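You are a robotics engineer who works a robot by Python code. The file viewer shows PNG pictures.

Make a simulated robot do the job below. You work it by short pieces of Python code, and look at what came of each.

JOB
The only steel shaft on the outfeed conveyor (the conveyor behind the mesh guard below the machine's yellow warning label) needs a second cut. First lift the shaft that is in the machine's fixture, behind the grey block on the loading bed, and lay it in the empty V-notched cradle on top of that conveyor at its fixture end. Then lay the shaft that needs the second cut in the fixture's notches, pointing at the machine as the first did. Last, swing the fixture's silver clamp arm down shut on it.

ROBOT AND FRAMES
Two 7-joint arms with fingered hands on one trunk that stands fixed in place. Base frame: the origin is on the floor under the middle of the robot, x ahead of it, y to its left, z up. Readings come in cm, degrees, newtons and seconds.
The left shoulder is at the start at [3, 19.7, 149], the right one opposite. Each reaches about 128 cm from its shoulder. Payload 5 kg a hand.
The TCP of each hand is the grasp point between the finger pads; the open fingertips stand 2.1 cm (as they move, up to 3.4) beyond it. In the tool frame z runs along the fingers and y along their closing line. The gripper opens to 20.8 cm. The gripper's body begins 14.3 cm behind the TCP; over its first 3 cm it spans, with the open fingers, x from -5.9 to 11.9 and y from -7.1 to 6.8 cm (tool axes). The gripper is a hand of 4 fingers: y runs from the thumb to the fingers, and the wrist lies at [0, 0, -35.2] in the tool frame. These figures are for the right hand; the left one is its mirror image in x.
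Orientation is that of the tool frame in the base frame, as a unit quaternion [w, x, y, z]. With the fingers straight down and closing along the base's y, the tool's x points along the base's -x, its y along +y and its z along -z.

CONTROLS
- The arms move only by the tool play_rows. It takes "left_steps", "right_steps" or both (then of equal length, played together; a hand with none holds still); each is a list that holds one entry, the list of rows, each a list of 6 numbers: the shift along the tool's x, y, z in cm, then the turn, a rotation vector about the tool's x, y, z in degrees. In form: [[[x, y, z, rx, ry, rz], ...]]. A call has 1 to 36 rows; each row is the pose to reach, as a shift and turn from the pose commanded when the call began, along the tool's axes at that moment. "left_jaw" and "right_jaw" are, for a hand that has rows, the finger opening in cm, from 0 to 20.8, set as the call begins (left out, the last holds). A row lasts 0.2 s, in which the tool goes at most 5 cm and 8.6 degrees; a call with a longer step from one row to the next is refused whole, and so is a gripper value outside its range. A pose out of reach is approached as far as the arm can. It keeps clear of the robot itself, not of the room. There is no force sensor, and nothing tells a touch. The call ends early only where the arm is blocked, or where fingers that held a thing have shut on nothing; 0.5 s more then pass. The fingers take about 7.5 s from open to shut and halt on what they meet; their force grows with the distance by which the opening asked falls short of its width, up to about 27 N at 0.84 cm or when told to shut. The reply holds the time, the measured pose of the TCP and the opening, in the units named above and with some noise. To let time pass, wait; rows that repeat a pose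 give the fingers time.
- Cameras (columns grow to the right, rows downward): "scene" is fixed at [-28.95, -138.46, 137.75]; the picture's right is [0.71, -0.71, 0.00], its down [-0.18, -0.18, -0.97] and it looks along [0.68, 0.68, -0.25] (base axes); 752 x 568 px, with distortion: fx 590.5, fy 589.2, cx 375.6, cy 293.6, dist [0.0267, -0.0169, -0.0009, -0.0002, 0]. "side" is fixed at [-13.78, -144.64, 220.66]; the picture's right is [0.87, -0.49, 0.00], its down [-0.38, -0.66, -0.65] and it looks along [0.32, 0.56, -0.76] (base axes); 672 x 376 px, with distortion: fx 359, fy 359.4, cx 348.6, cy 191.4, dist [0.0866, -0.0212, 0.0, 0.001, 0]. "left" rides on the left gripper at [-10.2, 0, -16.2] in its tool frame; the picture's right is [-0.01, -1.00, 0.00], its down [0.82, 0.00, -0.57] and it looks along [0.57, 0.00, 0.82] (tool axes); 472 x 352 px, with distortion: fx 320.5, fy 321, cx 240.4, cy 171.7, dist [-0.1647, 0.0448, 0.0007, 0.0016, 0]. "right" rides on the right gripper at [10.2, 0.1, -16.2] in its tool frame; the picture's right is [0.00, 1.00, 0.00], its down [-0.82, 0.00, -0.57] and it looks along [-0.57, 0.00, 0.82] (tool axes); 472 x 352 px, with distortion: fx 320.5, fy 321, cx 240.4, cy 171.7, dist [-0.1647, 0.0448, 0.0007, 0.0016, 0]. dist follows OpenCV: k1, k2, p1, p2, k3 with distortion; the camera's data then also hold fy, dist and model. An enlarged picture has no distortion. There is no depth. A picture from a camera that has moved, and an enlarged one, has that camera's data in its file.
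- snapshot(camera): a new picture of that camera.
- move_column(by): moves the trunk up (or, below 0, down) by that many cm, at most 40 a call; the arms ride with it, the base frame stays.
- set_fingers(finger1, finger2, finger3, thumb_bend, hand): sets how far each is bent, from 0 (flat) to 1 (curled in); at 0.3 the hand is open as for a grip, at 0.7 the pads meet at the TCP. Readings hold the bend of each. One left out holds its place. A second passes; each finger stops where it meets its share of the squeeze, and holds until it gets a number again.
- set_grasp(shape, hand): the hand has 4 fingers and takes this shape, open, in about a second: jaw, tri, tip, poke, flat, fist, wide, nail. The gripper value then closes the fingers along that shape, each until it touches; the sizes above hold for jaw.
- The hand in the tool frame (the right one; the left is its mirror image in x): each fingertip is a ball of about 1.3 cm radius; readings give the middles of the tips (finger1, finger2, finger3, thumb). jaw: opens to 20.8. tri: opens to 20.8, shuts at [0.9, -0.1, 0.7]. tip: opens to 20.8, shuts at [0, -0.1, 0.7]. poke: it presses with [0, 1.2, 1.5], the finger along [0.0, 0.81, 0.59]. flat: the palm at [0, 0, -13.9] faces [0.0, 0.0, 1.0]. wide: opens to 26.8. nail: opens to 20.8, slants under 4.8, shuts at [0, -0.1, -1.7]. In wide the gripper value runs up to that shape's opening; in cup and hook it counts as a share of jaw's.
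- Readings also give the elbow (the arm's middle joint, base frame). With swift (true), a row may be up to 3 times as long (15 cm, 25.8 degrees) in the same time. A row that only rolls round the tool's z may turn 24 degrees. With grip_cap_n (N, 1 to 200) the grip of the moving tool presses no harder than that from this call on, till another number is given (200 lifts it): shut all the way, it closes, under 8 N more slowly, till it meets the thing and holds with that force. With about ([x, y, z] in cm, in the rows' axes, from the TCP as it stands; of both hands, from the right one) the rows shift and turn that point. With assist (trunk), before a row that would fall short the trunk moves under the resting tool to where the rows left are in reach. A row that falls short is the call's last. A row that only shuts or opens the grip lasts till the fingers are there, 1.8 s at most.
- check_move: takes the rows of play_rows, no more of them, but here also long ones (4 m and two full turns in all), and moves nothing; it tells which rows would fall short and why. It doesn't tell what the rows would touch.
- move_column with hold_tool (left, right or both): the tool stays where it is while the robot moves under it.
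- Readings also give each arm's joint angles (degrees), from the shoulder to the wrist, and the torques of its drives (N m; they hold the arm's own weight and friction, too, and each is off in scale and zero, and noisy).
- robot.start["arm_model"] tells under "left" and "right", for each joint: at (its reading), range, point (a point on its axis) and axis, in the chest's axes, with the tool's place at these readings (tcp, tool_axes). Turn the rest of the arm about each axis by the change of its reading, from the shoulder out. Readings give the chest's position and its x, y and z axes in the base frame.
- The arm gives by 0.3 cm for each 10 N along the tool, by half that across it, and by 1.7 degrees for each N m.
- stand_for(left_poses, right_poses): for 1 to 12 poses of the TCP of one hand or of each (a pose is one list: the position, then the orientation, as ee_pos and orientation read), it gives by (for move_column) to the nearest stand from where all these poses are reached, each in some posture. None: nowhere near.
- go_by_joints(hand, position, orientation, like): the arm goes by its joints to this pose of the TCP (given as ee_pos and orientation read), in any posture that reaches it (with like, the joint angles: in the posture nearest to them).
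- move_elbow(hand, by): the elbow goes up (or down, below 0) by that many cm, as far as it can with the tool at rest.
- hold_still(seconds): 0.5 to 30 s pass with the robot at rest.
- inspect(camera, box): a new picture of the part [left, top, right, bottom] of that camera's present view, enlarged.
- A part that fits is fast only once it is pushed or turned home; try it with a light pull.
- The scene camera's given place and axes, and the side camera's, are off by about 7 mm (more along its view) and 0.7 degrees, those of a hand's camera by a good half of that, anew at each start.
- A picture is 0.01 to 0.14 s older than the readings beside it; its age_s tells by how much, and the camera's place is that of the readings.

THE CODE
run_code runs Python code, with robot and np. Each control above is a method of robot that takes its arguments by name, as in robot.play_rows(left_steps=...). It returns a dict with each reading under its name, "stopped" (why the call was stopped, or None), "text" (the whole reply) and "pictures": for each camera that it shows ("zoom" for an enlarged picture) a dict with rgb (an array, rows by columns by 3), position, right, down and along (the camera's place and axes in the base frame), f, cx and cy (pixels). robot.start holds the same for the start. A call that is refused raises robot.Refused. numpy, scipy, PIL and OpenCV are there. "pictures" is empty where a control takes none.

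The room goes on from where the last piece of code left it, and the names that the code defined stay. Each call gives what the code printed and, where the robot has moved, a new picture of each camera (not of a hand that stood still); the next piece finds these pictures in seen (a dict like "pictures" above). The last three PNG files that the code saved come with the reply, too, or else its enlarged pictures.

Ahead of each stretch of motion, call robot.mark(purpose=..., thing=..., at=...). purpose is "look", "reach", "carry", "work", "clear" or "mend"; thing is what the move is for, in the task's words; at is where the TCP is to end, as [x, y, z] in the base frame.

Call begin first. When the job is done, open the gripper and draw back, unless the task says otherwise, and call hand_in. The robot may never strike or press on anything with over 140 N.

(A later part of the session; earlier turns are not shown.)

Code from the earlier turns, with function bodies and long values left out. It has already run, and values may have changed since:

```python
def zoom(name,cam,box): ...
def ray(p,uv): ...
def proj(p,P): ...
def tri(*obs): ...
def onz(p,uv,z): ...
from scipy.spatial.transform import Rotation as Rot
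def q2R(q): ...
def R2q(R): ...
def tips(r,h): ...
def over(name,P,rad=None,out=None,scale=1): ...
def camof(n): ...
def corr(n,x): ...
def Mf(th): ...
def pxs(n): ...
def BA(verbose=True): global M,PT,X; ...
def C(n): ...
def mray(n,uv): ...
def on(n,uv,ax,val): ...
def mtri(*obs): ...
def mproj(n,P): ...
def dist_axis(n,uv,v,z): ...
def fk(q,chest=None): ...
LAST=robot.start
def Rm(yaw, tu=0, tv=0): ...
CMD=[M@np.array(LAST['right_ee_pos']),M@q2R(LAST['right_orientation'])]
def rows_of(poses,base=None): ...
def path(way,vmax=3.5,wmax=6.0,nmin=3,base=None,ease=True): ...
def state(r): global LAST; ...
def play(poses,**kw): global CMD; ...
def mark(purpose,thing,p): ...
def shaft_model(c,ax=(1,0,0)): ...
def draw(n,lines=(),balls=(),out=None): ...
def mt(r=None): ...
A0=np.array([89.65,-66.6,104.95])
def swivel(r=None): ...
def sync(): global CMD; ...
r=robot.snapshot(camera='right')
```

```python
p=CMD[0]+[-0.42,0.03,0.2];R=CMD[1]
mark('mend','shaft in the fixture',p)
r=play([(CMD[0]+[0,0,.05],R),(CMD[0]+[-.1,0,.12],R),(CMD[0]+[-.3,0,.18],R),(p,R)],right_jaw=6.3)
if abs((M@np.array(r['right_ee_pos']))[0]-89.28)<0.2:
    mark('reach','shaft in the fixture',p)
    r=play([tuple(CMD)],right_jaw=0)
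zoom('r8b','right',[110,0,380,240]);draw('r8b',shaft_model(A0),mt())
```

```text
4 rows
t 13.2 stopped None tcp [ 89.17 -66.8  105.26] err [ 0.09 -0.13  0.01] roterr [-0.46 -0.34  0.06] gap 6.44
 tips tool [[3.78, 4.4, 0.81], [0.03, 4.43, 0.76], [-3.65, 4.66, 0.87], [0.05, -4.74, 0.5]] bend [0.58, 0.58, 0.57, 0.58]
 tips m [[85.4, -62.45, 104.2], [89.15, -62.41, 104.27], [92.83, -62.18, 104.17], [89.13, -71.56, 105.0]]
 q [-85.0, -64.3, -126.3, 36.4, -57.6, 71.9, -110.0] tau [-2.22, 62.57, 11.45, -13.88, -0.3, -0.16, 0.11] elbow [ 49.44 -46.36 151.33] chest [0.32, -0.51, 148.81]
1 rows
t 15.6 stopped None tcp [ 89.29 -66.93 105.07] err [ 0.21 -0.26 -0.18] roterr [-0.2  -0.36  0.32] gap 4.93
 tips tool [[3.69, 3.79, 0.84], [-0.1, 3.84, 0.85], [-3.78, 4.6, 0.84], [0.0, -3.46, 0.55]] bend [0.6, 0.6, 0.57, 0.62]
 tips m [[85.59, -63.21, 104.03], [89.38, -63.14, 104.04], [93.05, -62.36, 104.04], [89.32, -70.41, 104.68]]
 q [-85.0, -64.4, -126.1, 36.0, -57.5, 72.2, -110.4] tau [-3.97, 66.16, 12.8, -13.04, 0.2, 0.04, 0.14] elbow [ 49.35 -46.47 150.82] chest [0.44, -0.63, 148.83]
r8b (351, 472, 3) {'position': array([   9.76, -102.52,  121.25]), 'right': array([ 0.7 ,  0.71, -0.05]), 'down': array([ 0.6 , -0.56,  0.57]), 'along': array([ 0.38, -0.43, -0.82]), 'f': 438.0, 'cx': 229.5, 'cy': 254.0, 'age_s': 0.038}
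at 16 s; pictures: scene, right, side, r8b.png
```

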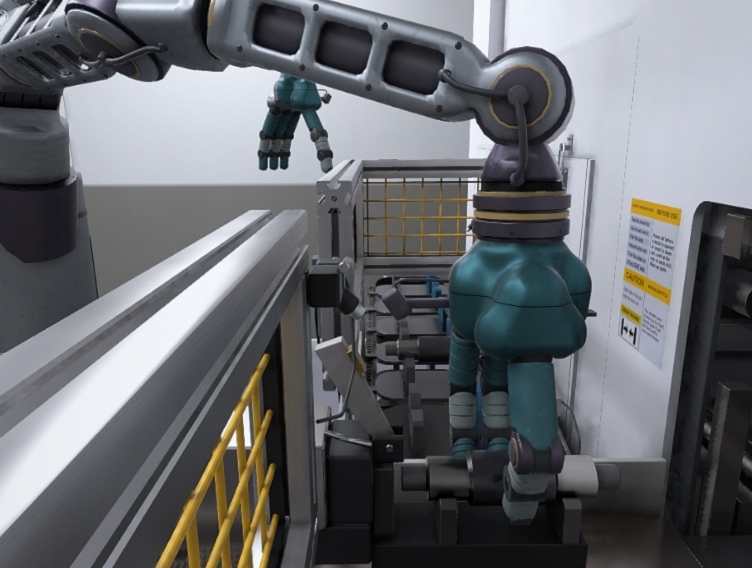

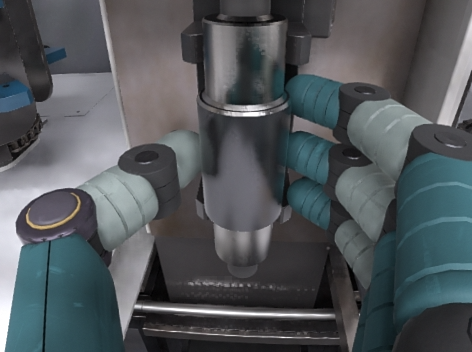

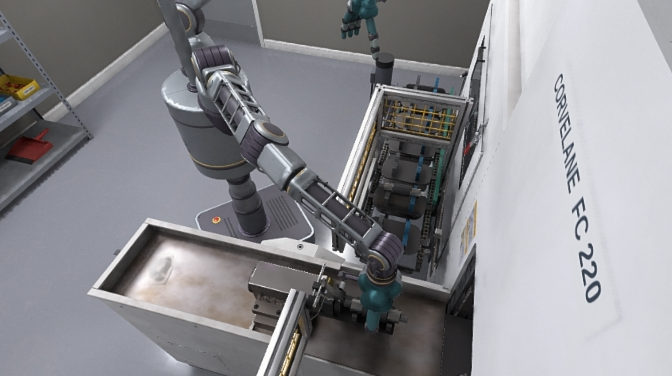

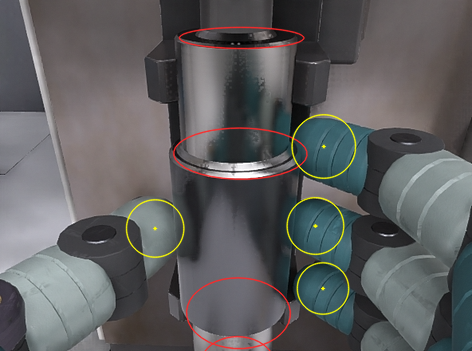

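```python
p=CMD[0]+[-0.25,0.2,0.5];R=Rm(180,1.5)
mark('mend','shaft in the fixture',p)
r=play(path([(p,R)],nmin=4),right_jaw=6.3)
if abs((M@np.array(r['right_ee_pos']))[0]-88.92)<0.25:
    mark('reach','shaft in the fixture',p)
    r=play([tuple(CMD)],right_jaw=0)
zoom('r8c','right',[110,0,380,240]);draw('r8c',shaft_model(A0),mt())
```

```text
4 rows
t 17.6 stopped None tcp [ 88.99 -66.63 105.82] err [ 0.16 -0.16  0.07] roterr [-0.31 -0.12  0.06] gap 6.35
 tips tool [[3.75, 4.37, 0.93], [0.07, 4.34, 0.82], [-3.71, 4.55, 0.79], [0.0, -4.72, 0.61]] bend [0.58, 0.58, 0.58, 0.58]
 tips m [[85.24, -62.29, 104.74], [88.92, -62.31, 104.86], [92.7, -62.1, 104.89], [89.0, -71.36, 105.36]]
 q [-84.8, -64.3, -125.6, 35.7, -56.9, 73.2, -110.7] tau [-2.93, 62.75, 11.31, -12.75, -0.05, -0.01, 0.18] elbow [ 49.22 -46.18 150.89] chest [0.45, -0.59, 148.84]
1 rows
t 19.1 stopped None tcp [ 88.97 -66.62 105.78] err [ 0.14 -0.15  0.03] roterr [-0.2  -0.08  0.21] gap 4.76
 tips tool [[3.71, 3.76, 0.86], [0.02, 3.67, 0.83], [-3.62, 3.66, 0.7], [0.0, -3.79, 0.51]] bend [0.61, 0.61, 0.61, 0.61]
 tips m [[85.25, -62.9, 104.8], [88.94, -62.97, 104.84], [92.58, -62.97, 104.98], [88.98, -70.42, 105.38]]
 q [-84.7, -64.3, -125.5, 35.7, -56.8, 73.2, -111.0] tau [-2.38, 63.8, 11.35, -14.04, -0.32, -0.19, 0.15] elbow [ 49.27 -46.73 150.9 ] chest [0.45, -0.6, 148.84]
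r8c (351, 472, 3) {'position': array([   9.56, -102.38,  121.93]), 'right': array([ 0.7 ,  0.71, -0.03]), 'down': array([ 0.59, -0.56,  0.57]), 'along': array([ 0.39, -0.42, -0.82]), 'f': 438.0, 'cx': 229.5, 'cy': 254.0, 'age_s': 0.027}
at 19 s; pictures: scene, right, side, r8c.png
```

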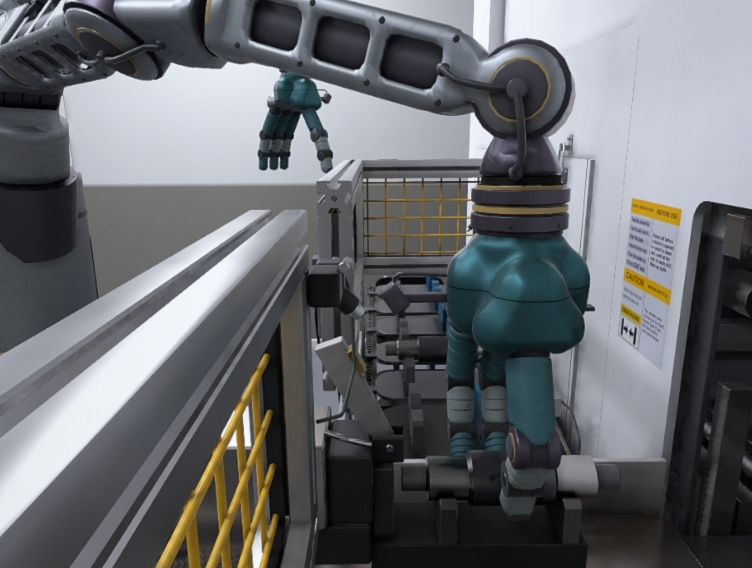

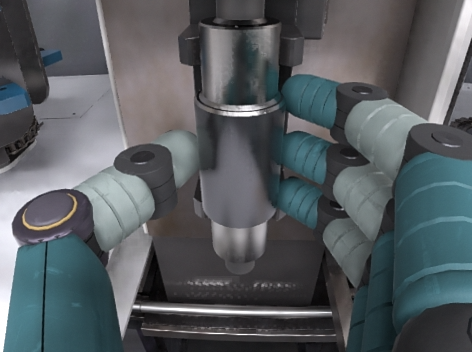

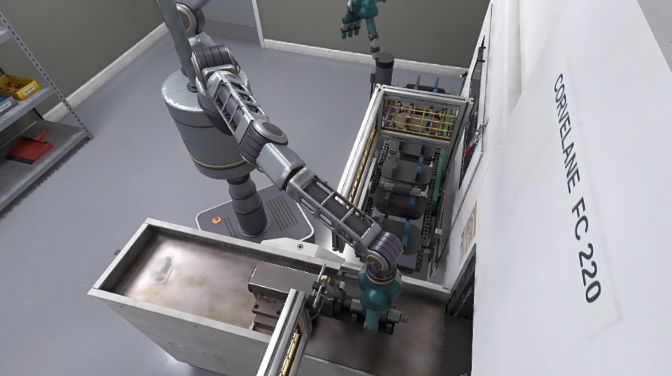

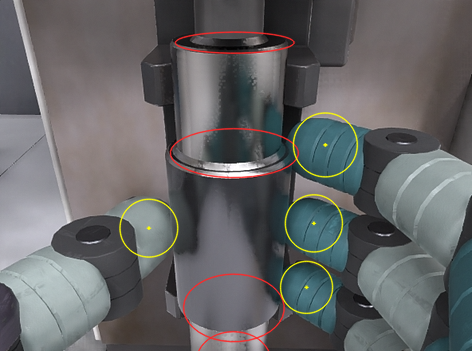

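```python
GA_cmd=[CMD[0].copy(),CMD[1].copy()];GA_read=LAST
p=CMD[0]+[0.2,0,1.6]
mark('carry','shaft from the fixture',p)
r=play(path([(CMD[0]+[0,0,1.0],CMD[1]),(p,CMD[1])],vmax=0.7))
zoom('r11','right',[110,0,380,240])
zoom('s16','scene',[370,410,630,545]);draw('s16',shaft_model(A0))
```

```text
6 rows
t 20.8 stopped None tcp [ 89.1  -66.56 108.21] err [ 0.07 -0.09  0.86] roterr [-0.52 -0.21 -0.05] gap 3.87
 tips tool [[3.63, 2.88, 0.73], [-0.07, 2.96, 0.72], [-3.74, 2.87, 0.69], [0.05, -2.64, 0.18]] bend [0.64, 0.64, 0.64, 0.64]
 tips m [[85.47, -63.71, 107.37], [89.17, -63.63, 107.39], [92.84, -63.72, 107.43], [89.05, -69.21, 108.12]]
 q [-84.7, -62.8, -125.1, 35.9, -56.7, 74.4, -110.6] tau [-1.9, 54.24, 9.38, -11.58, -0.5, -1.56, 0.04] elbow [ 49.29 -46.31 152.69] chest [0.5, -0.29, 148.86]
r11 (351, 472, 3) {'position': array([   9.79, -102.36,  124.35]), 'right': array([ 0.71,  0.71, -0.03]), 'down': array([ 0.59, -0.56,  0.58]), 'along': array([ 0.39, -0.43, -0.82]), 'f': 438.0, 'cx': 229.5, 'cy': 254.0, 'age_s': 0.038}
s16 (567, 752, 3) {'position': array([ -28.95, -138.46,  137.75]), 'right': array([ 0.71, -0.71,  0.  ]), 'down': array([-0.18, -0.18, -0.97]), 'along': array([ 0.68,  0.68, -0.25]), 'f': 1715.6, 'cx': 16.1, 'cy': -250.2, 'age_s': 0.028}
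at 21 s; pictures: scene, right, side, r11.png, s16.png
```

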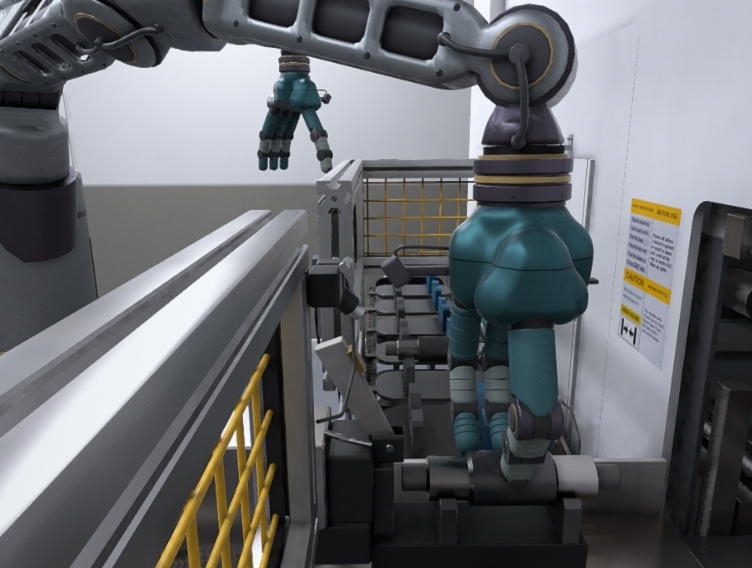

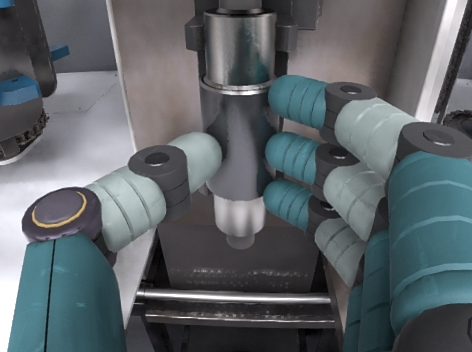

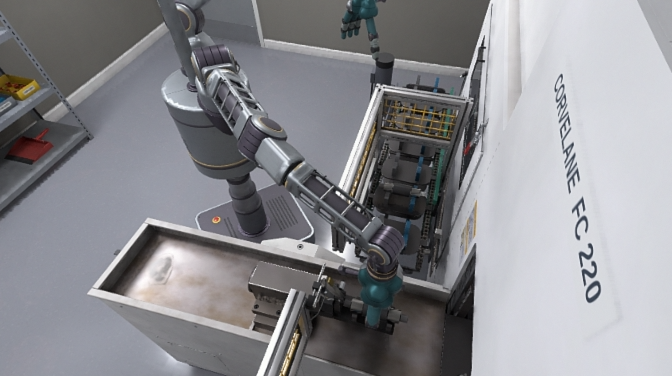

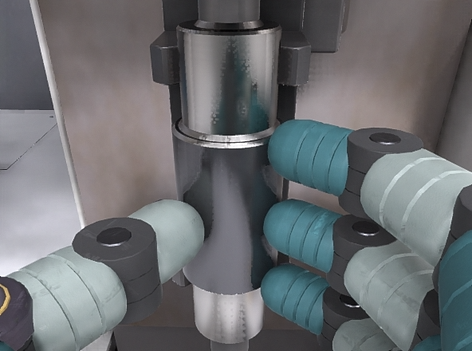

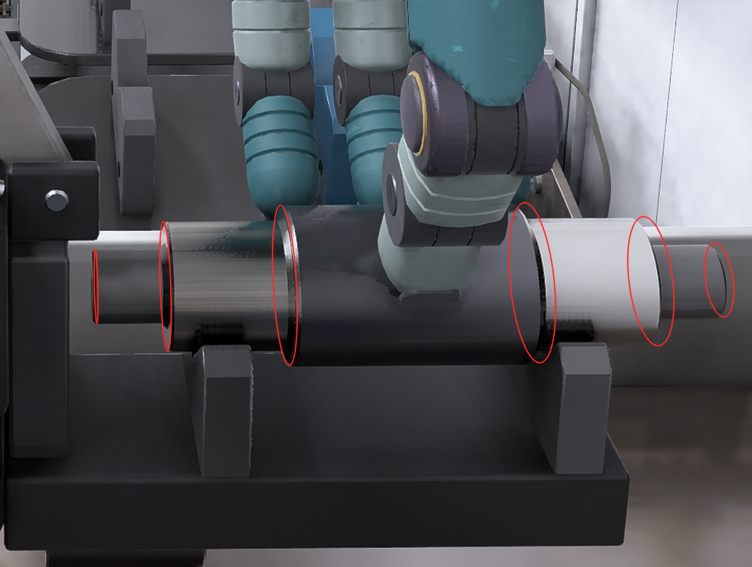

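```python
print('plate',on('s16',(226,477),1,-70.25),on('s16',(580,473),1,-70.25))
p=np.array([88.70,-66.40,103.68]);R=Rm(180,1.5)
P=[tuple(CMD)]+path([(p,R)],vmax=1.2)
c=robot.check_move(right_steps=[rows_of(P)])['text'];print(c)
if c.startswith('every') and on('s16',(226,477),1,-70.25)[2]<100.9:
    mark('mend','shaft in the fixture',p)
    r=play(P,right_jaw=6.4)
    zoom('r12','right',[110,0,380,240]);draw('r12',shaft_model([89.25,-66.68,105.15]),mt())
    zoom('s17','scene',[370,410,630,545]);draw('s17',shaft_model(A0),mt())
```

```text
plate [ 83.14 -70.25 100.16] [ 94.71 -70.25 100.17]
every row is in reach
right fingertips at the last pose, as now bent (base frame): [[15.9, -105.1, 102.8], [18.5, -107.7, 102.9], [21.2, -110.3, 102.9], [14.7, -111.6, 103.5]]
8 rows
t 23.9 stopped None tcp [ 88.81 -66.48 103.69] err [ 0.11 -0.08  0.01] roterr [-0.46 -0.06  0.06] gap 6.65
 tips tool [[3.7, 4.55, 0.78], [0.08, 4.56, 0.82], [-3.66, 4.43, 0.8], [0.01, -4.79, 0.49]] bend [0.58, 0.58, 0.58, 0.57]
 tips m [[85.11, -61.97, 102.75], [88.73, -61.95, 102.71], [92.47, -62.08, 102.74], [88.8, -71.29, 103.36]]
 q [-84.9, -65.7, -125.5, 35.6, -57.9, 72.1, -110.5] tau [-2.41, 62.72, 10.63, -12.93, -0.11, 0.05, 0.06] elbow [ 49.4  -46.41 150.06] chest [0.46, -0.48, 148.89]
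r12 (351, 472, 3) {'position': array([   9.66, -102.16,  119.78]), 'right': array([ 0.71,  0.71, -0.03]), 'down': array([ 0.59, -0.56,  0.57]), 'along': array([ 0.39, -0.42, -0.82]), 'f': 438.0, 'cx': 229.5, 'cy': 254.0, 'age_s': 0.045}
s17 (567, 752, 3) {'position': array([ -28.95, -138.46,  137.75]), 'right': array([ 0.71, -0.71,  0.  ]), 'down': array([-0.18, -0.18, -0.97]), 'along': array([ 0.68,  0.68, -0.25]), 'f': 1715.6, 'cx': 16.1, 'cy': -250.2, 'age_s': 0.035}
at 24 s; pictures: scene, right, side, r12.png, s17.png
```

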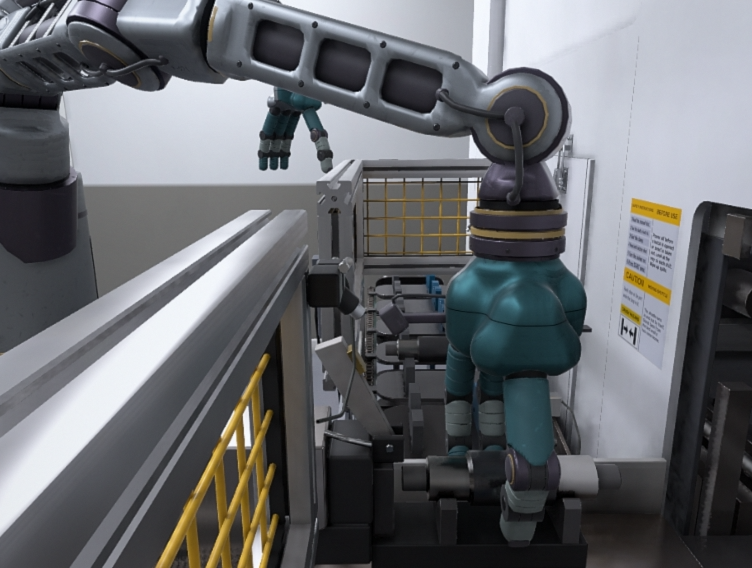

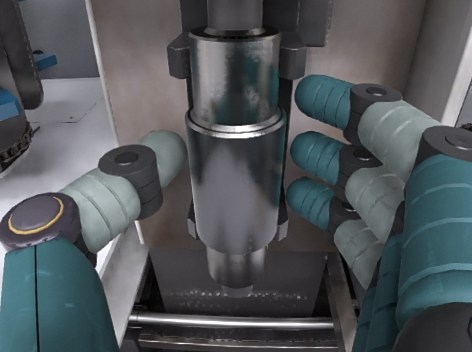

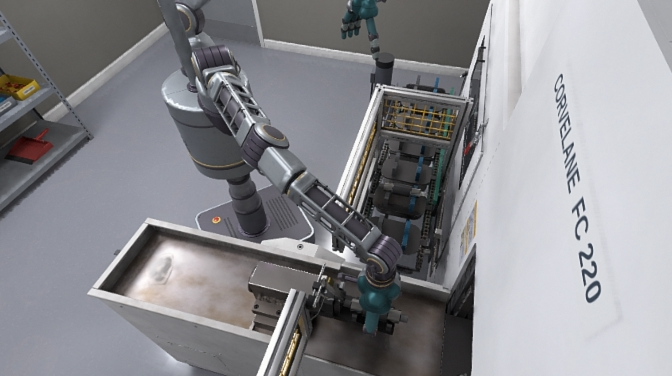

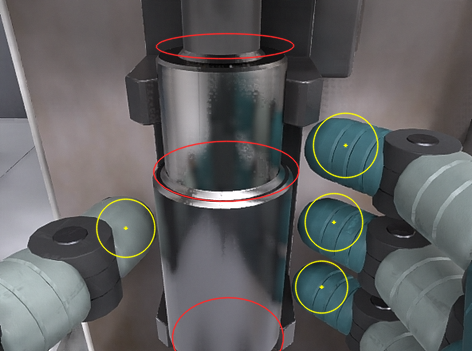

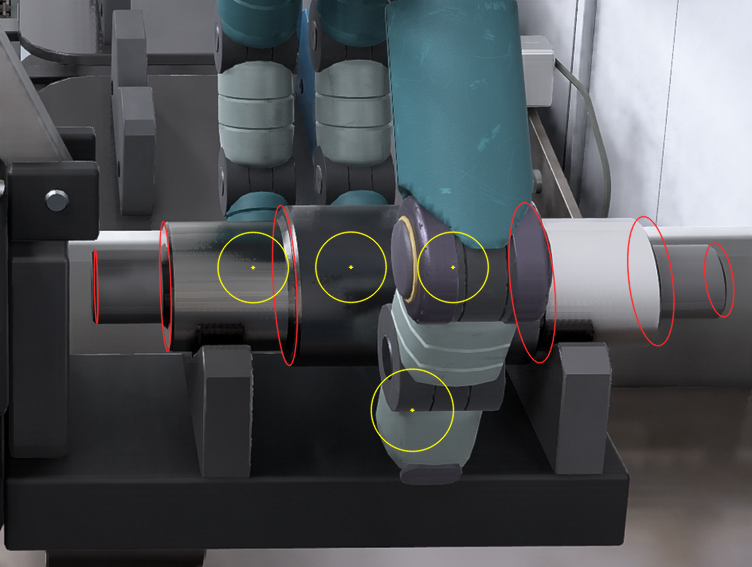

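```python
p=CMD[0]+[0.17,-0.05,0]
mark('reach','shaft in the fixture',p)
r=play([(p,CMD[1])]*8,right_jaw=2.9)
zoom('r13','right',[110,0,380,260]);draw('r13',shaft_model([89.6,-66.68,104.95]),mt())
zoom('s18','scene',[370,410,630,545]);draw('s18',shaft_model(A0),mt())
```

```text
8 rows
t 25.7 stopped None tcp [ 88.89 -66.92 103.44] err [ 0.02 -0.47 -0.24] roterr [-0.46 -0.06  0.31] gap 3.75
 tips tool [[3.66, 2.87, 0.68], [0.0, 2.86, 0.73], [-3.78, 3.02, 0.62], [-0.02, -2.95, 0.43]] bend [0.64, 0.64, 0.64, 0.63]
 tips m [[85.22, -64.1, 102.66], [88.88, -64.09, 102.61], [92.66, -63.9, 102.72], [88.93, -69.88, 103.11]]
 q [-85.1, -66.1, -125.5, 34.7, -58.0, 72.3, -111.3] tau [-7.28, 66.32, 14.06, -11.66, 1.66, -0.3, 0.37] elbow [ 49.37 -46.29 149.56] chest [0.39, -0.7, 148.91]
r13 (351, 472, 3) {'position': array([   9.48, -102.52,  119.66]), 'right': array([ 0.7 ,  0.71, -0.04]), 'down': array([ 0.6 , -0.56,  0.57]), 'along': array([ 0.39, -0.42, -0.82]), 'f': 404.5, 'cx': 230.0, 'cy': 234.6, 'age_s': 0.039}
s18 (567, 752, 3) {'position': array([ -28.95, -138.46,  137.75]), 'right': array([ 0.71, -0.71,  0.  ]), 'down': array([-0.18, -0.18, -0.97]), 'along': array([ 0.68,  0.68, -0.25]), 'f': 1715.6, 'cx': 16.1, 'cy': -250.2, 'age_s': 0.029}
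at 26 s; pictures: scene, right, side, r13.png, s18.png
```

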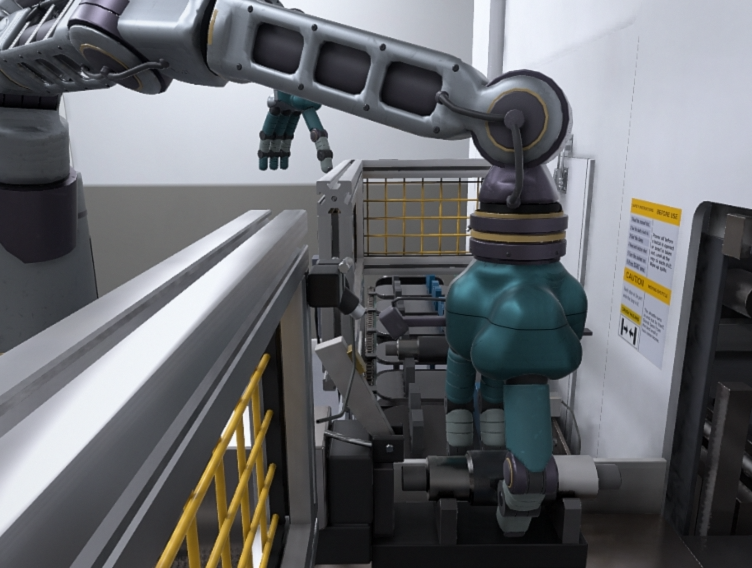

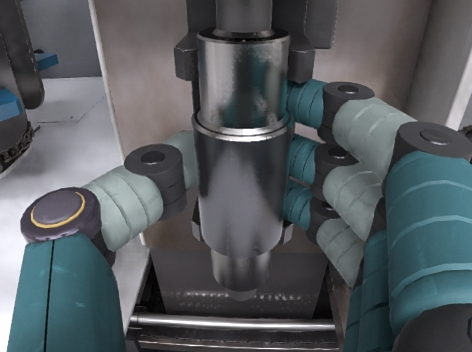

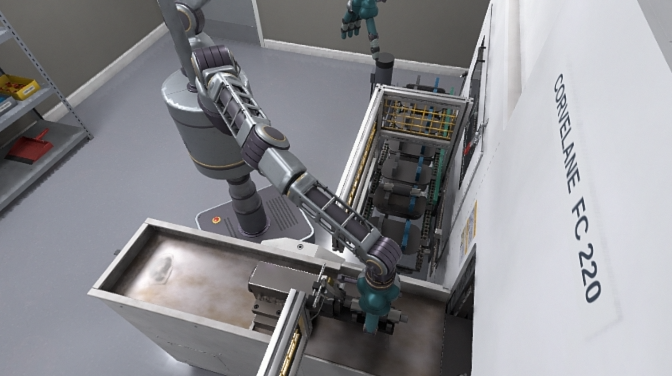

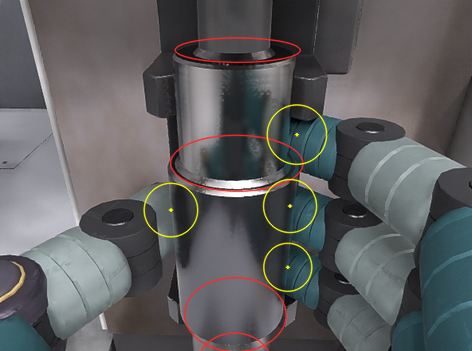

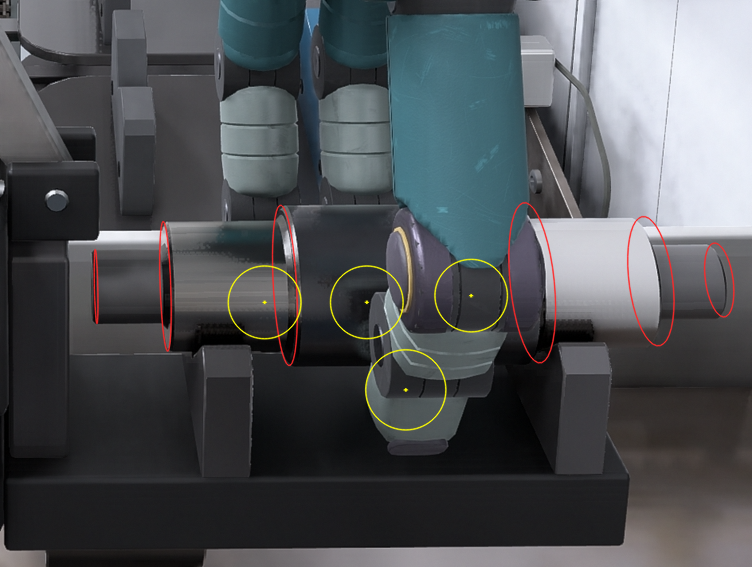

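```python
GA_cmd=[CMD[0].copy(),CMD[1].copy()];GA_read=LAST
p=CMD[0]+[0.1,-0.1,1.6]
mark('carry','shaft from the fixture',p)
r=play(path([(p,CMD[1])],vmax=0.7))
zoom('r14','right',[110,0,380,260])
zoom('s19','scene',[370,410,630,545]);draw('s19',shaft_model(A0))
zoom('s20','scene',[370,420,470,500])
```

```text
6 rows
t 27.4 stopped None tcp [ 88.76 -66.81 103.84] err [-0.21 -0.26 -1.44] roterr [-0.4   0.71  0.2 ] gap 3.53
 tips tool [[3.72, 3.05, 0.77], [0.0, 2.86, 0.81], [-3.74, 3.02, 0.8], [-0.02, -2.95, 0.43]] bend [0.64, 0.64, 0.64, 0.63]
 tips m [[85.02, -63.8, 103.02], [88.74, -63.98, 102.94], [92.48, -63.81, 102.89], [88.78, -69.78, 103.51]]
 q [-85.3, -65.7, -125.5, 34.9, -58.1, 73.1, -110.9] tau [-7.74, 85.13, 18.54, -19.66, 0.75, -1.56, 0.22] elbow [ 49.63 -46.41 150.08] chest [0.43, -0.86, 148.87]
r14 (351, 472, 3) {'position': array([   9.56, -102.47,  120.13]), 'right': array([ 0.7 ,  0.71, -0.04]), 'down': array([ 0.6 , -0.57,  0.56]), 'along': array([ 0.38, -0.42, -0.83]), 'f': 404.5, 'cx': 230.0, 'cy': 234.6, 'age_s': 0.05}
s19 (567, 752, 3) {'position': array([ -28.95, -138.46,  137.75]), 'right': array([ 0.71, -0.71,  0.  ]), 'down': array([-0.18, -0.18, -0.97]), 'along': array([ 0.68,  0.68, -0.25]), 'f': 1715.6, 'cx': 16.1, 'cy': -250.2, 'age_s': 0.04}
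s20 (567, 752, 3) {'position': array([ -28.95, -138.46,  137.75]), 'right': array([ 0.71, -0.71,  0.  ]), 'down': array([-0.18, -0.18, -0.97]), 'along': array([ 0.68,  0.68, -0.25]), 'f': 4196.3, 'cx': 60.8, 'cy': -899.6, 'age_s': 0.04}
at 27 s; pictures: scene, right, side, r14.png, s19.png, s20.png
```

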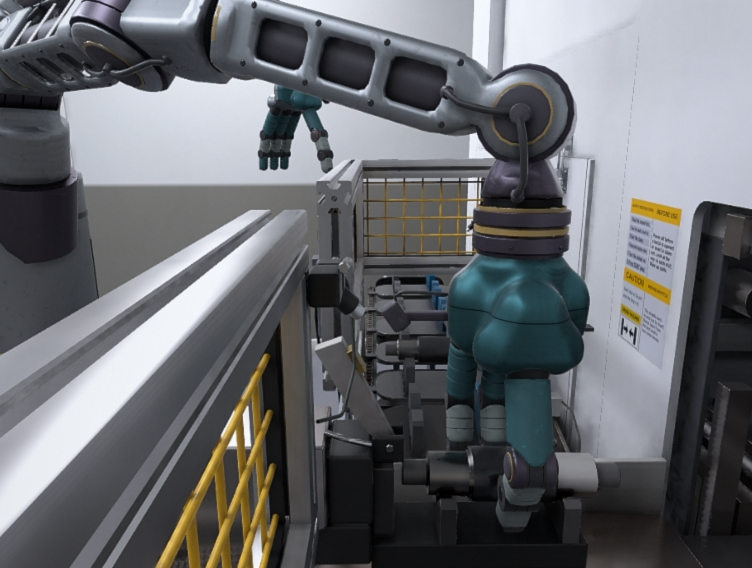

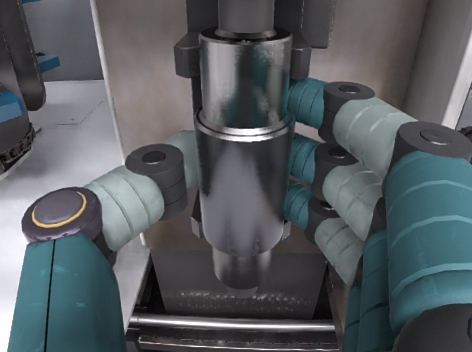

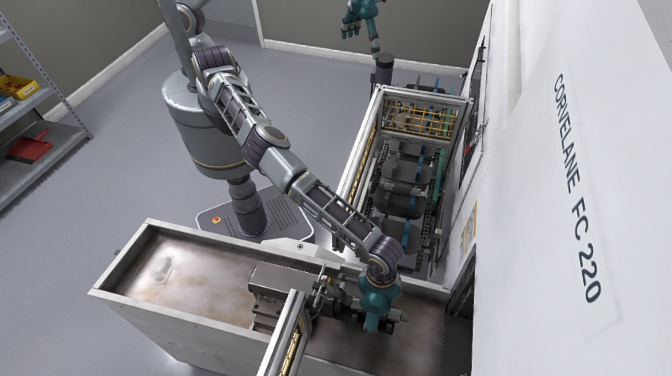

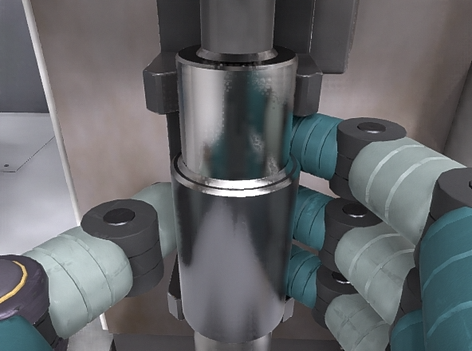

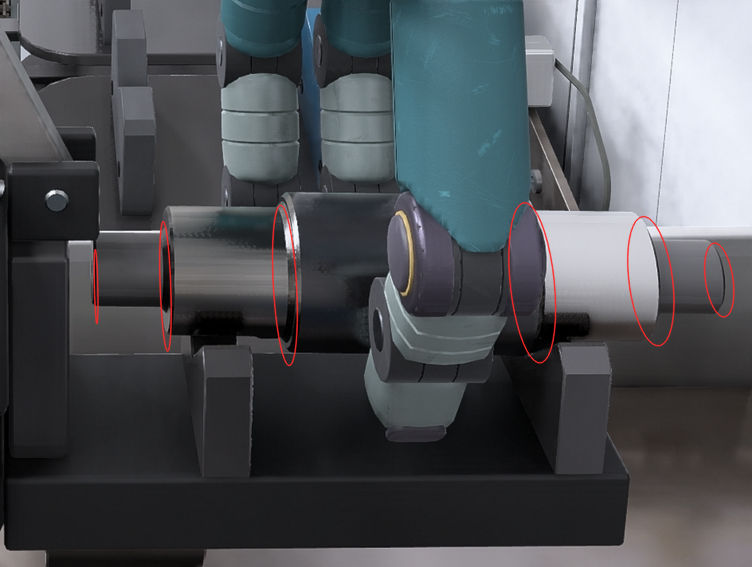

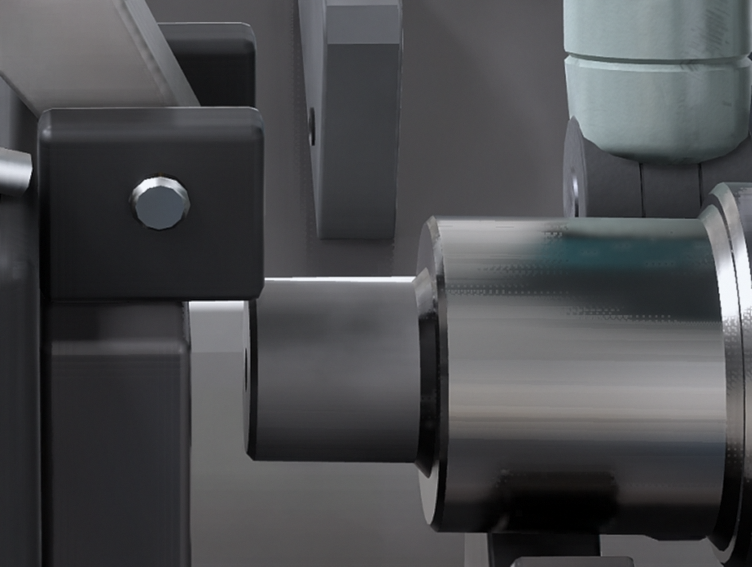

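```python
p=CMD[0]+[0.55,0,0.65]
mark('carry','shaft from the fixture',p)
r=play(path([(p,Rm(180,1.5,-1.8))],vmax=0.5))
zoom('r15','right',[110,0,380,260])
zoom('s21','scene',[370,410,630,545]);draw('s21',shaft_model(A0))
zoom('s22','scene',[370,420,470,500])
```

```text
5 rows
t 28.7 stopped None tcp [ 88.86 -66.75 104.33] err [-0.66 -0.2  -1.6 ] roterr [-0.38  1.54  0.65] gap 3.48
 tips tool [[3.72, 3.05, 0.77], [0.03, 2.95, 0.75], [-3.72, 3.01, 0.93], [-0.02, -2.95, 0.43]] bend [0.64, 0.63, 0.63, 0.64]
 tips m [[85.11, -63.77, 103.44], [88.8, -63.83, 103.48], [92.55, -63.73, 103.32], [88.92, -69.71, 104.0]]
 q [-84.1, -64.9, -124.9, 36.9, -58.0, 71.9, -110.8] tau [-11.73, 89.95, 22.89, -20.61, 1.87, -4.73, 0.5] elbow [ 48.82 -46.85 150.6 ] chest [0.4, -0.81, 148.81]
r15 (351, 472, 3) {'position': array([   9.29, -102.51,  120.42]), 'right': array([ 0.7 ,  0.72, -0.03]), 'down': array([ 0.6 , -0.56,  0.58]), 'along': array([ 0.39, -0.42, -0.82]), 'f': 404.5, 'cx': 230.0, 'cy': 234.6, 'age_s': 0.046}
s21 (567, 752, 3) {'position': array([ -28.95, -138.46,  137.75]), 'right': array([ 0.71, -0.71,  0.  ]), 'down': array([-0.18, -0.18, -0.97]), 'along': array([ 0.68,  0.68, -0.25]), 'f': 1715.6, 'cx': 16.1, 'cy': -250.2, 'age_s': 0.036}
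s22 (567, 752, 3) {'position': array([ -28.95, -138.46,  137.75]), 'right': array([ 0.71, -0.71,  0.  ]), 'down': array([-0.18, -0.18, -0.97]), 'along': array([ 0.68,  0.68, -0.25]), 'f': 4196.3, 'cx': 60.8, 'cy': -899.6, 'age_s': 0.036}
at 29 s; pictures: scene, right, side, r15.png, s21.png, s22.png
```

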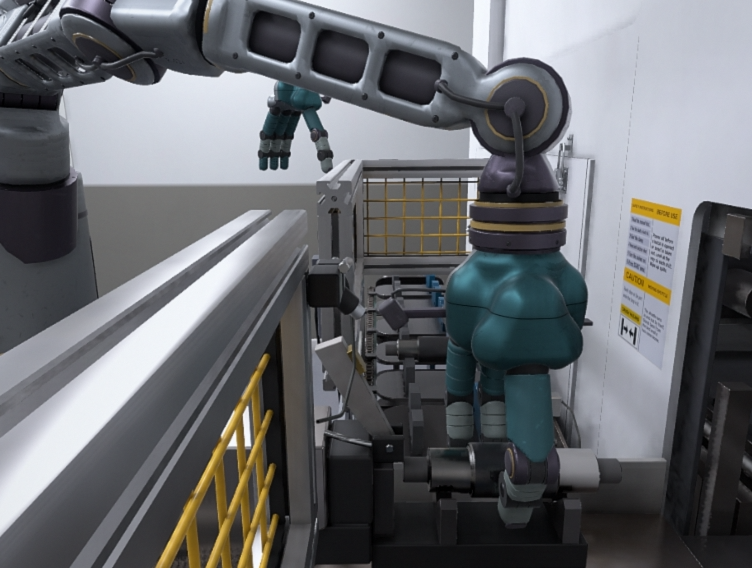

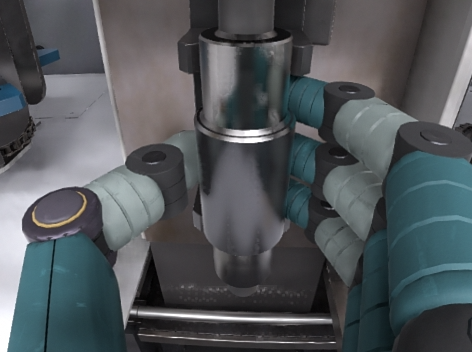

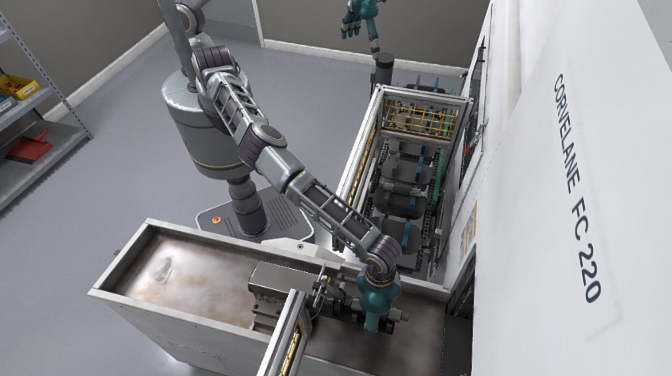

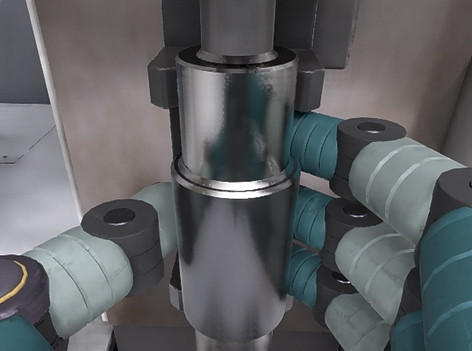

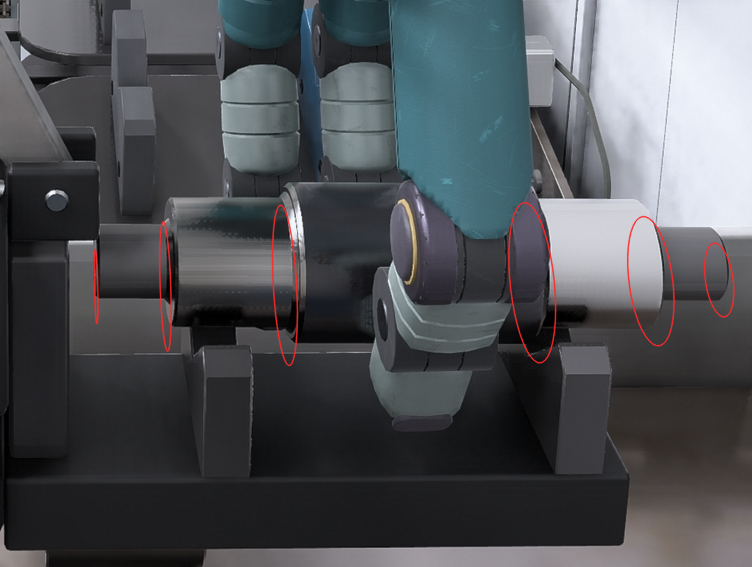

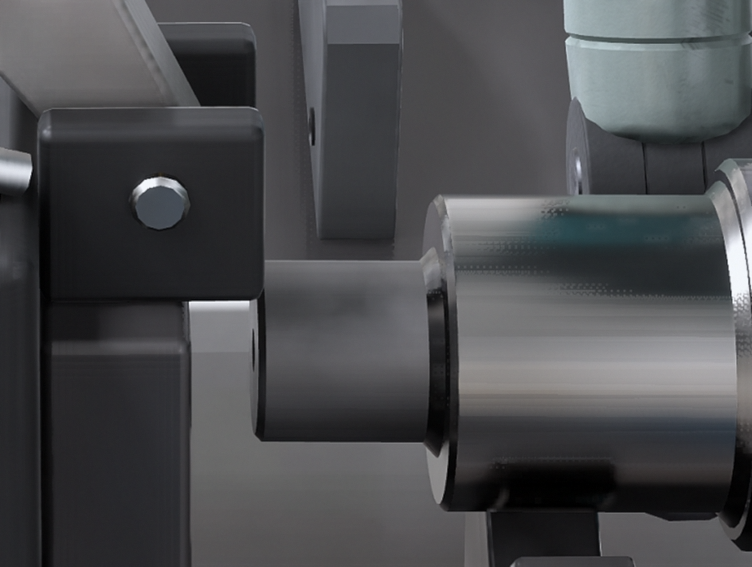

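```python
p0=CMD[0].copy()
way=[(p0+[-0.1,0,0.7],Rm(180,1.5,-4.0)),(p0+[0.2,0,1.5],Rm(180,1.5,-5.0)),(p0+[1.0,0,2.3],Rm(180,2,-4.5)),(p0+[1.8,0.1,4.5],Rm(180,3,-2.5))]
mark('carry','shaft from the fixture',way[-1][0])
r=play(path(way,vmax=0.7,wmax=1.2));swivel()
zoom('r16','right',[110,0,380,260])
zoom('s23','scene',[370,380,630,545]);draw('s23',shaft_model(A0))
```

```text
12 rows
t 31.5 stopped None tcp [ 91.32 -66.78 110.33] err [ 0.   -0.33 -0.1 ] roterr [ 0.02 -0.21 -0.09] gap 3.48
 tips tool [[3.72, 3.44, 0.96], [-0.05, 3.2, 0.95], [-3.68, 2.87, 0.77], [-0.04, -3.17, 0.53]] bend [0.62, 0.63, 0.64, 0.64]
 tips m [[87.66, -63.4, 109.02], [91.43, -63.64, 109.22], [95.04, -63.96, 109.59], [91.38, -69.98, 109.97]]
 q [-84.4, -61.4, -123.3, 37.2, -57.9, 73.1, -109.4] tau [-4.75, 82.56, 17.34, -19.16, -0.29, -0.68, 0.1] elbow [ 49.04 -46.45 153.75] chest [0.43, -0.84, 148.81]
 swivel 53.9 rad 10.6 forearm axis to guard 19.2
r16 (351, 472, 3) {'position': array([  10.98, -103.46,  125.96]), 'right': array([ 0.71,  0.71, -0.05]), 'down': array([ 0.58, -0.54,  0.61]), 'along': array([ 0.4 , -0.46, -0.79]), 'f': 404.5, 'cx': 230.0, 'cy': 234.6, 'age_s': 0.036}
s23 (567, 752, 3) {'position': array([ -28.95, -138.46,  137.75]), 'right': array([ 0.71, -0.71,  0.  ]), 'down': array([-0.18, -0.18, -0.97]), 'along': array([ 0.68,  0.68, -0.25]), 'f': 1715.0, 'cx': 16.1, 'cy': -206.6, 'age_s': 0.027}
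at 31 s; pictures: scene, right, side, r16.png, s23.png
```

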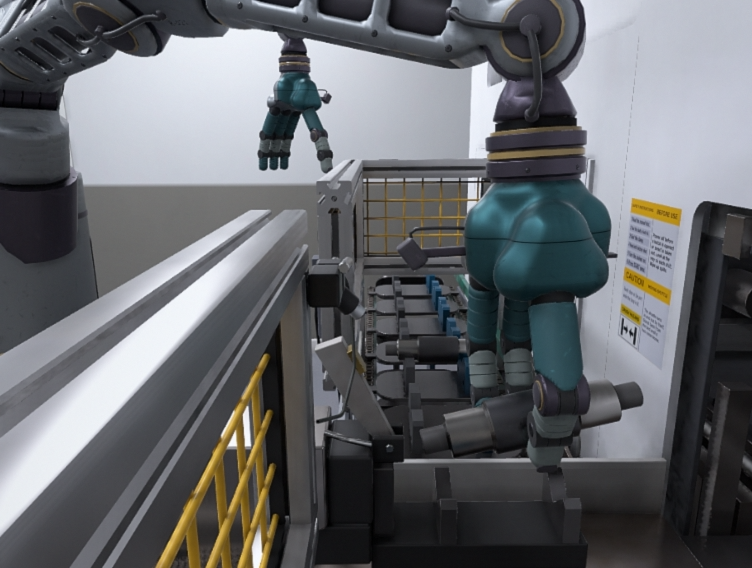

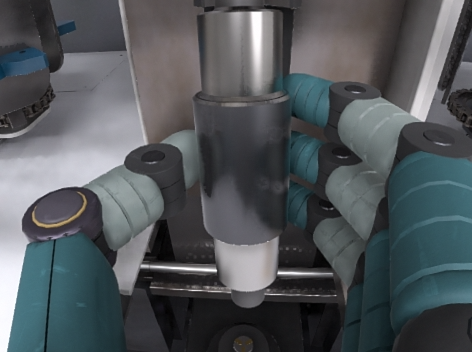

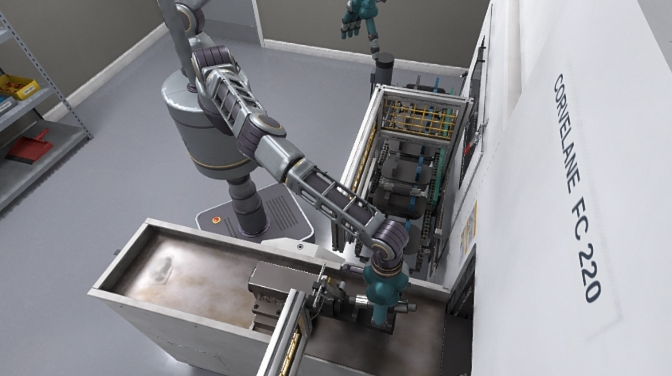

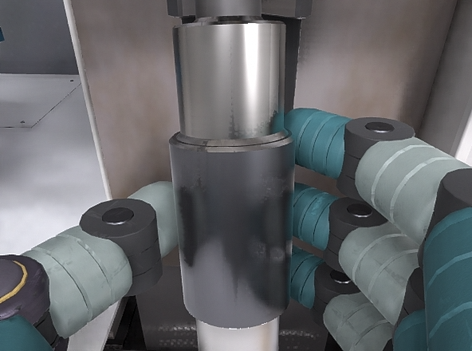

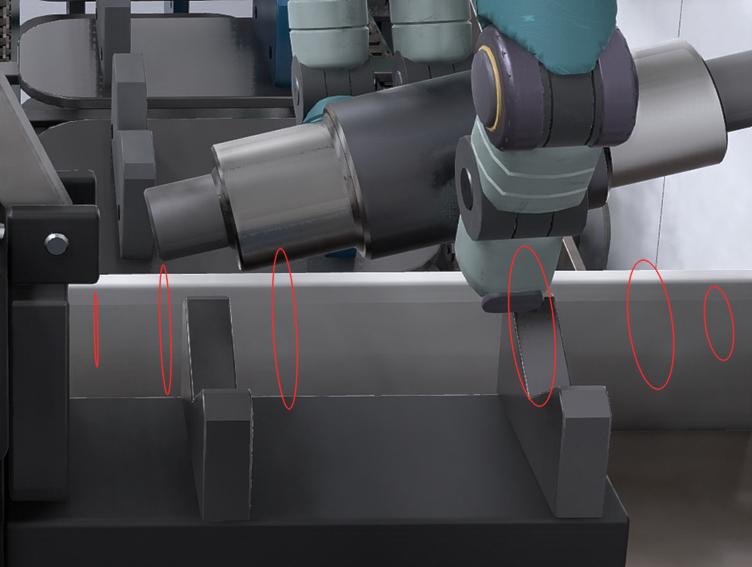

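```python
zoom('s24','scene',[410,350,650,480]);zoom('d11','side',[335,280,420,335]);zoom('r17','right',[130,0,360,320])
```

```text
s24 (567, 752, 3) {'position': array([ -28.95, -138.46,  137.75]), 'right': array([ 0.71, -0.71,  0.  ]), 'down': array([-0.18, -0.18, -0.97]), 'along': array([ 0.68,  0.68, -0.25]), 'f': 1859.7, 'cx': -108.3, 'cy': -99.0, 'age_s': 0.027}
d11 (378, 672, 3) {'position': array([ -13.78, -144.64,  220.66]), 'right': array([ 0.87, -0.49,  0.  ]), 'down': array([-0.38, -0.66, -0.65]), 'along': array([ 0.32,  0.56, -0.76]), 'f': 2517.0, 'cx': 135.4, 'cy': -615.1, 'age_s': 0.047}
r17 (351, 472, 3) {'position': array([  10.98, -103.46,  125.96]), 'right': array([ 0.71,  0.71, -0.05]), 'down': array([ 0.58, -0.54,  0.61]), 'along': array([ 0.4 , -0.46, -0.79]), 'f': 329.4, 'cx': 231.1, 'cy': 189.5, 'age_s': 0.036}
at 31 s; pictures: s24.png, d11.png, r17.png
```

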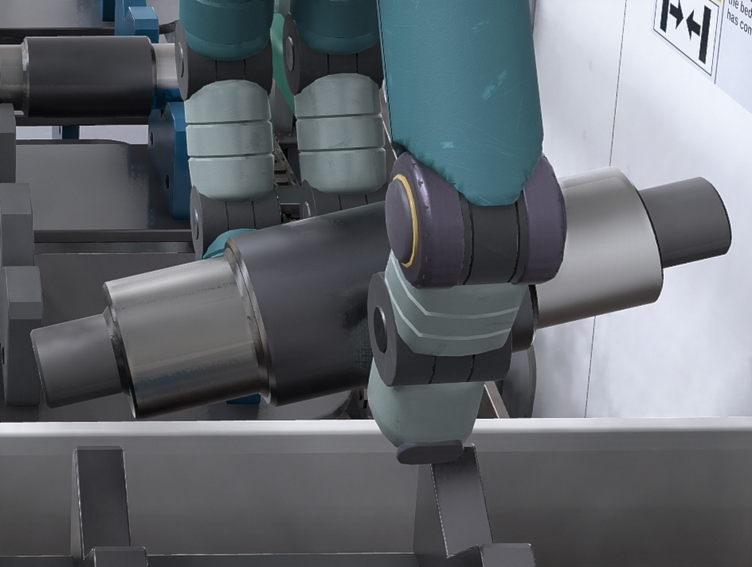

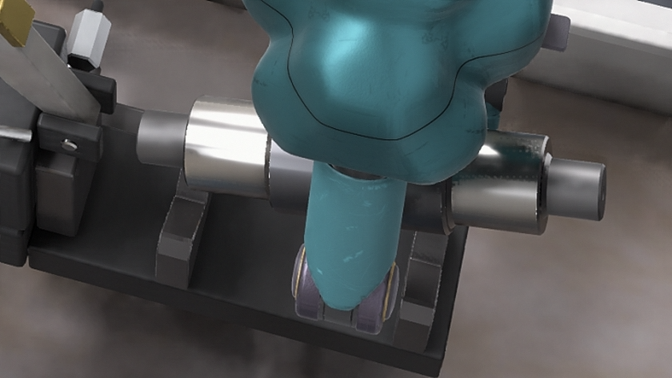

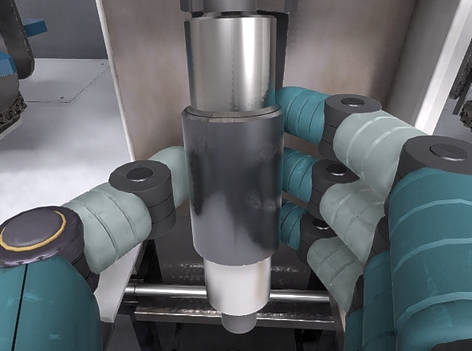

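```python
def inhand(L,Rr):
    a,ea=mtri(*L);b,eb=mtri(*Rr);c=(a+b)/2;d=(b-a)/np.linalg.norm(b-a)
    p=M@np.array(LAST['right_ee_pos']);R=M@q2R(LAST['right_orientation'])
    print('ends',a,b,ea,eb,'len',np.linalg.norm(b-a).round(2),'centre',c,'pitch',np.degrees(np.arcsin(d[2])).round(1),'yaw',np.degrees(np.arctan2(d[1],d[0])).round(1))
    print('tool',R.T@(c-p),(R.T@d).round(3).tolist(),'tip dist',[np.linalg.norm(np.cross(t-c,d)).round(2) for t in mt()],'along',[((t-c)@d).round(2) for t in mt()])
    return R.T@(c-p),R.T@d
inhand([('s24',(39,369)),('d11',(139,137))],[('s24',(718,215)),('d11',(603,192))])
```

```text
ends [ 80.8  -66.99 109.09] [101.56 -66.   113.53] [0.09, 0.09] [0.08, 0.08] len 21.25 centre [ 91.18 -66.49 111.31] pitch 12.1 yaw 2.7
tool [ 0.1   0.24 -1.  ] [-0.986, 0.038, -0.165] tip dist [np.float64(3.61), np.float64(3.55), np.float64(3.44), np.float64(3.73)] along [np.float64(-3.76), np.float64(-0.06), np.float64(3.54), np.float64(-0.24)]
at 31 s; pictures: none, as the robot has not moved
```

```python
cT,dT=inhand([('s24',(39,369)),('d11',(139,137))],[('s24',(718,215)),('d11',(603,192))])
def hold_pose(c,tu,cT,dT):
    R=Rm(180,tu);d=R@dT;ax=np.cross(d,[1,0,0]);s=np.linalg.norm(ax)
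    R=Rot.from_rotvec(ax/max(s,1e-9)*np.arcsin(s)).as_matrix()@R
    return np.array(c)-R@cT,R
H=hold_pose([88.9,-27.0,102.3],-13,cT,dT)
P=path([([90.3,-52,110.0],hold_pose([0,0,0],0,cT,dT)[1]@Rot.from_rotvec(np.radians([0,-2,0])).as_matrix()),([89.2,-34,106.0],hold_pose([0,0,0],-9,cT,dT)[1]),H],vmax=3.2,wmax=3)
c=robot.check_move(right_steps=[rows_of(P)])['text'];print(c,H)
if c.startswith('every'):
    mark('carry','shaft from the fixture to the empty cradle',H[0])
    r=play(P);swivel()
    zoom('s25','scene',[380,310,530,450]);zoom('d12','side',[350,195,440,260]);zoom('r18','right',[110,0,380,320])
```

```text
ends [ 80.8  -66.99 109.09] [101.56 -66.   113.53] [0.09, 0.09] [0.08, 0.08] len 21.25 centre [ 91.18 -66.49 111.31] pitch 12.1 yaw 2.7
tool [ 0.1   0.24 -1.  ] [-0.986, 0.038, -0.165] tip dist [np.float64(3.61), np.float64(3.55), np.float64(3.44), np.float64(3.73)] along [np.float64(-3.76), np.float64(-0.06), np.float64(3.54), np.float64(-0.24)]
every row is in reach
right fingertips at the last pose, as now bent (base frame): [[44.2, -76.7, 101.4], [46.6, -79.5, 100.9], [49.0, -82.3, 100.3], [42.1, -83.8, 99.9]] (array([ 88.83, -27.01, 101.27]), array([[-0.99,  0.04, -0.16],
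       [ 0.  ,  0.97,  0.22],
       [ 0.17,  0.22, -0.96]]))
17 rows
t 35.4 stopped None tcp [ 89.02 -27.06 101.07] err [ 0.19 -0.05 -0.2 ] roterr [-0.38  0.22 -0.08] gap 3.55
 tips tool [[3.59, 3.19, 0.81], [0.01, 2.99, 0.83], [-3.68, 2.64, 0.7], [-0.03, -3.25, 0.68]] bend [0.62, 0.63, 0.65, 0.63]
 tips m [[85.47, -23.76, 101.6], [88.99, -23.96, 100.92], [92.63, -24.34, 100.33], [88.8, -30.08, 99.71]]
 q [-92.3, -64.0, -120.2, 64.6, -55.3, 72.8, -78.4] tau [-10.47, 68.2, 27.9, -9.42, 3.58, 1.79, 0.07] elbow [ 53.25 -41.98 152.05] chest [0.64, -0.69, 148.85]
 swivel 61.3 rad 20.9 forearm axis to guard 10.9
s25 (567, 752, 3) {'position': array([ -28.95, -138.46,  137.75]), 'right': array([ 0.71, -0.71,  0.  ]), 'down': array([-0.18, -0.18, -0.97]), 'along': array([ 0.68,  0.68, -0.25]), 'f': 2389.8, 'cx': 54.9, 'cy': -66.6, 'age_s': 0.047}
d12 (378, 672, 3) {'position': array([ -13.78, -144.64,  220.66]), 'right': array([ 0.87, -0.49,  0.  ]), 'down': array([-0.38, -0.66, -0.65]), 'along': array([ 0.32,  0.56, -0.76]), 'f': 2094.5, 'cx': 67.0, 'cy': -20.9, 'age_s': 0.034}
r18 (351, 472, 3) {'position': array([ 36.66, -79.02, 118.36]), 'right': array([0.72, 0.66, 0.21]), 'down': array([ 0.55, -0.73,  0.41]), 'along': array([ 0.43, -0.17, -0.89]), 'f': 326.8, 'cx': 231.1, 'cy': 189.5, 'age_s': 0.024}
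at 35 s; pictures: scene, right, side, s25.png, d12.png, r18.png
```

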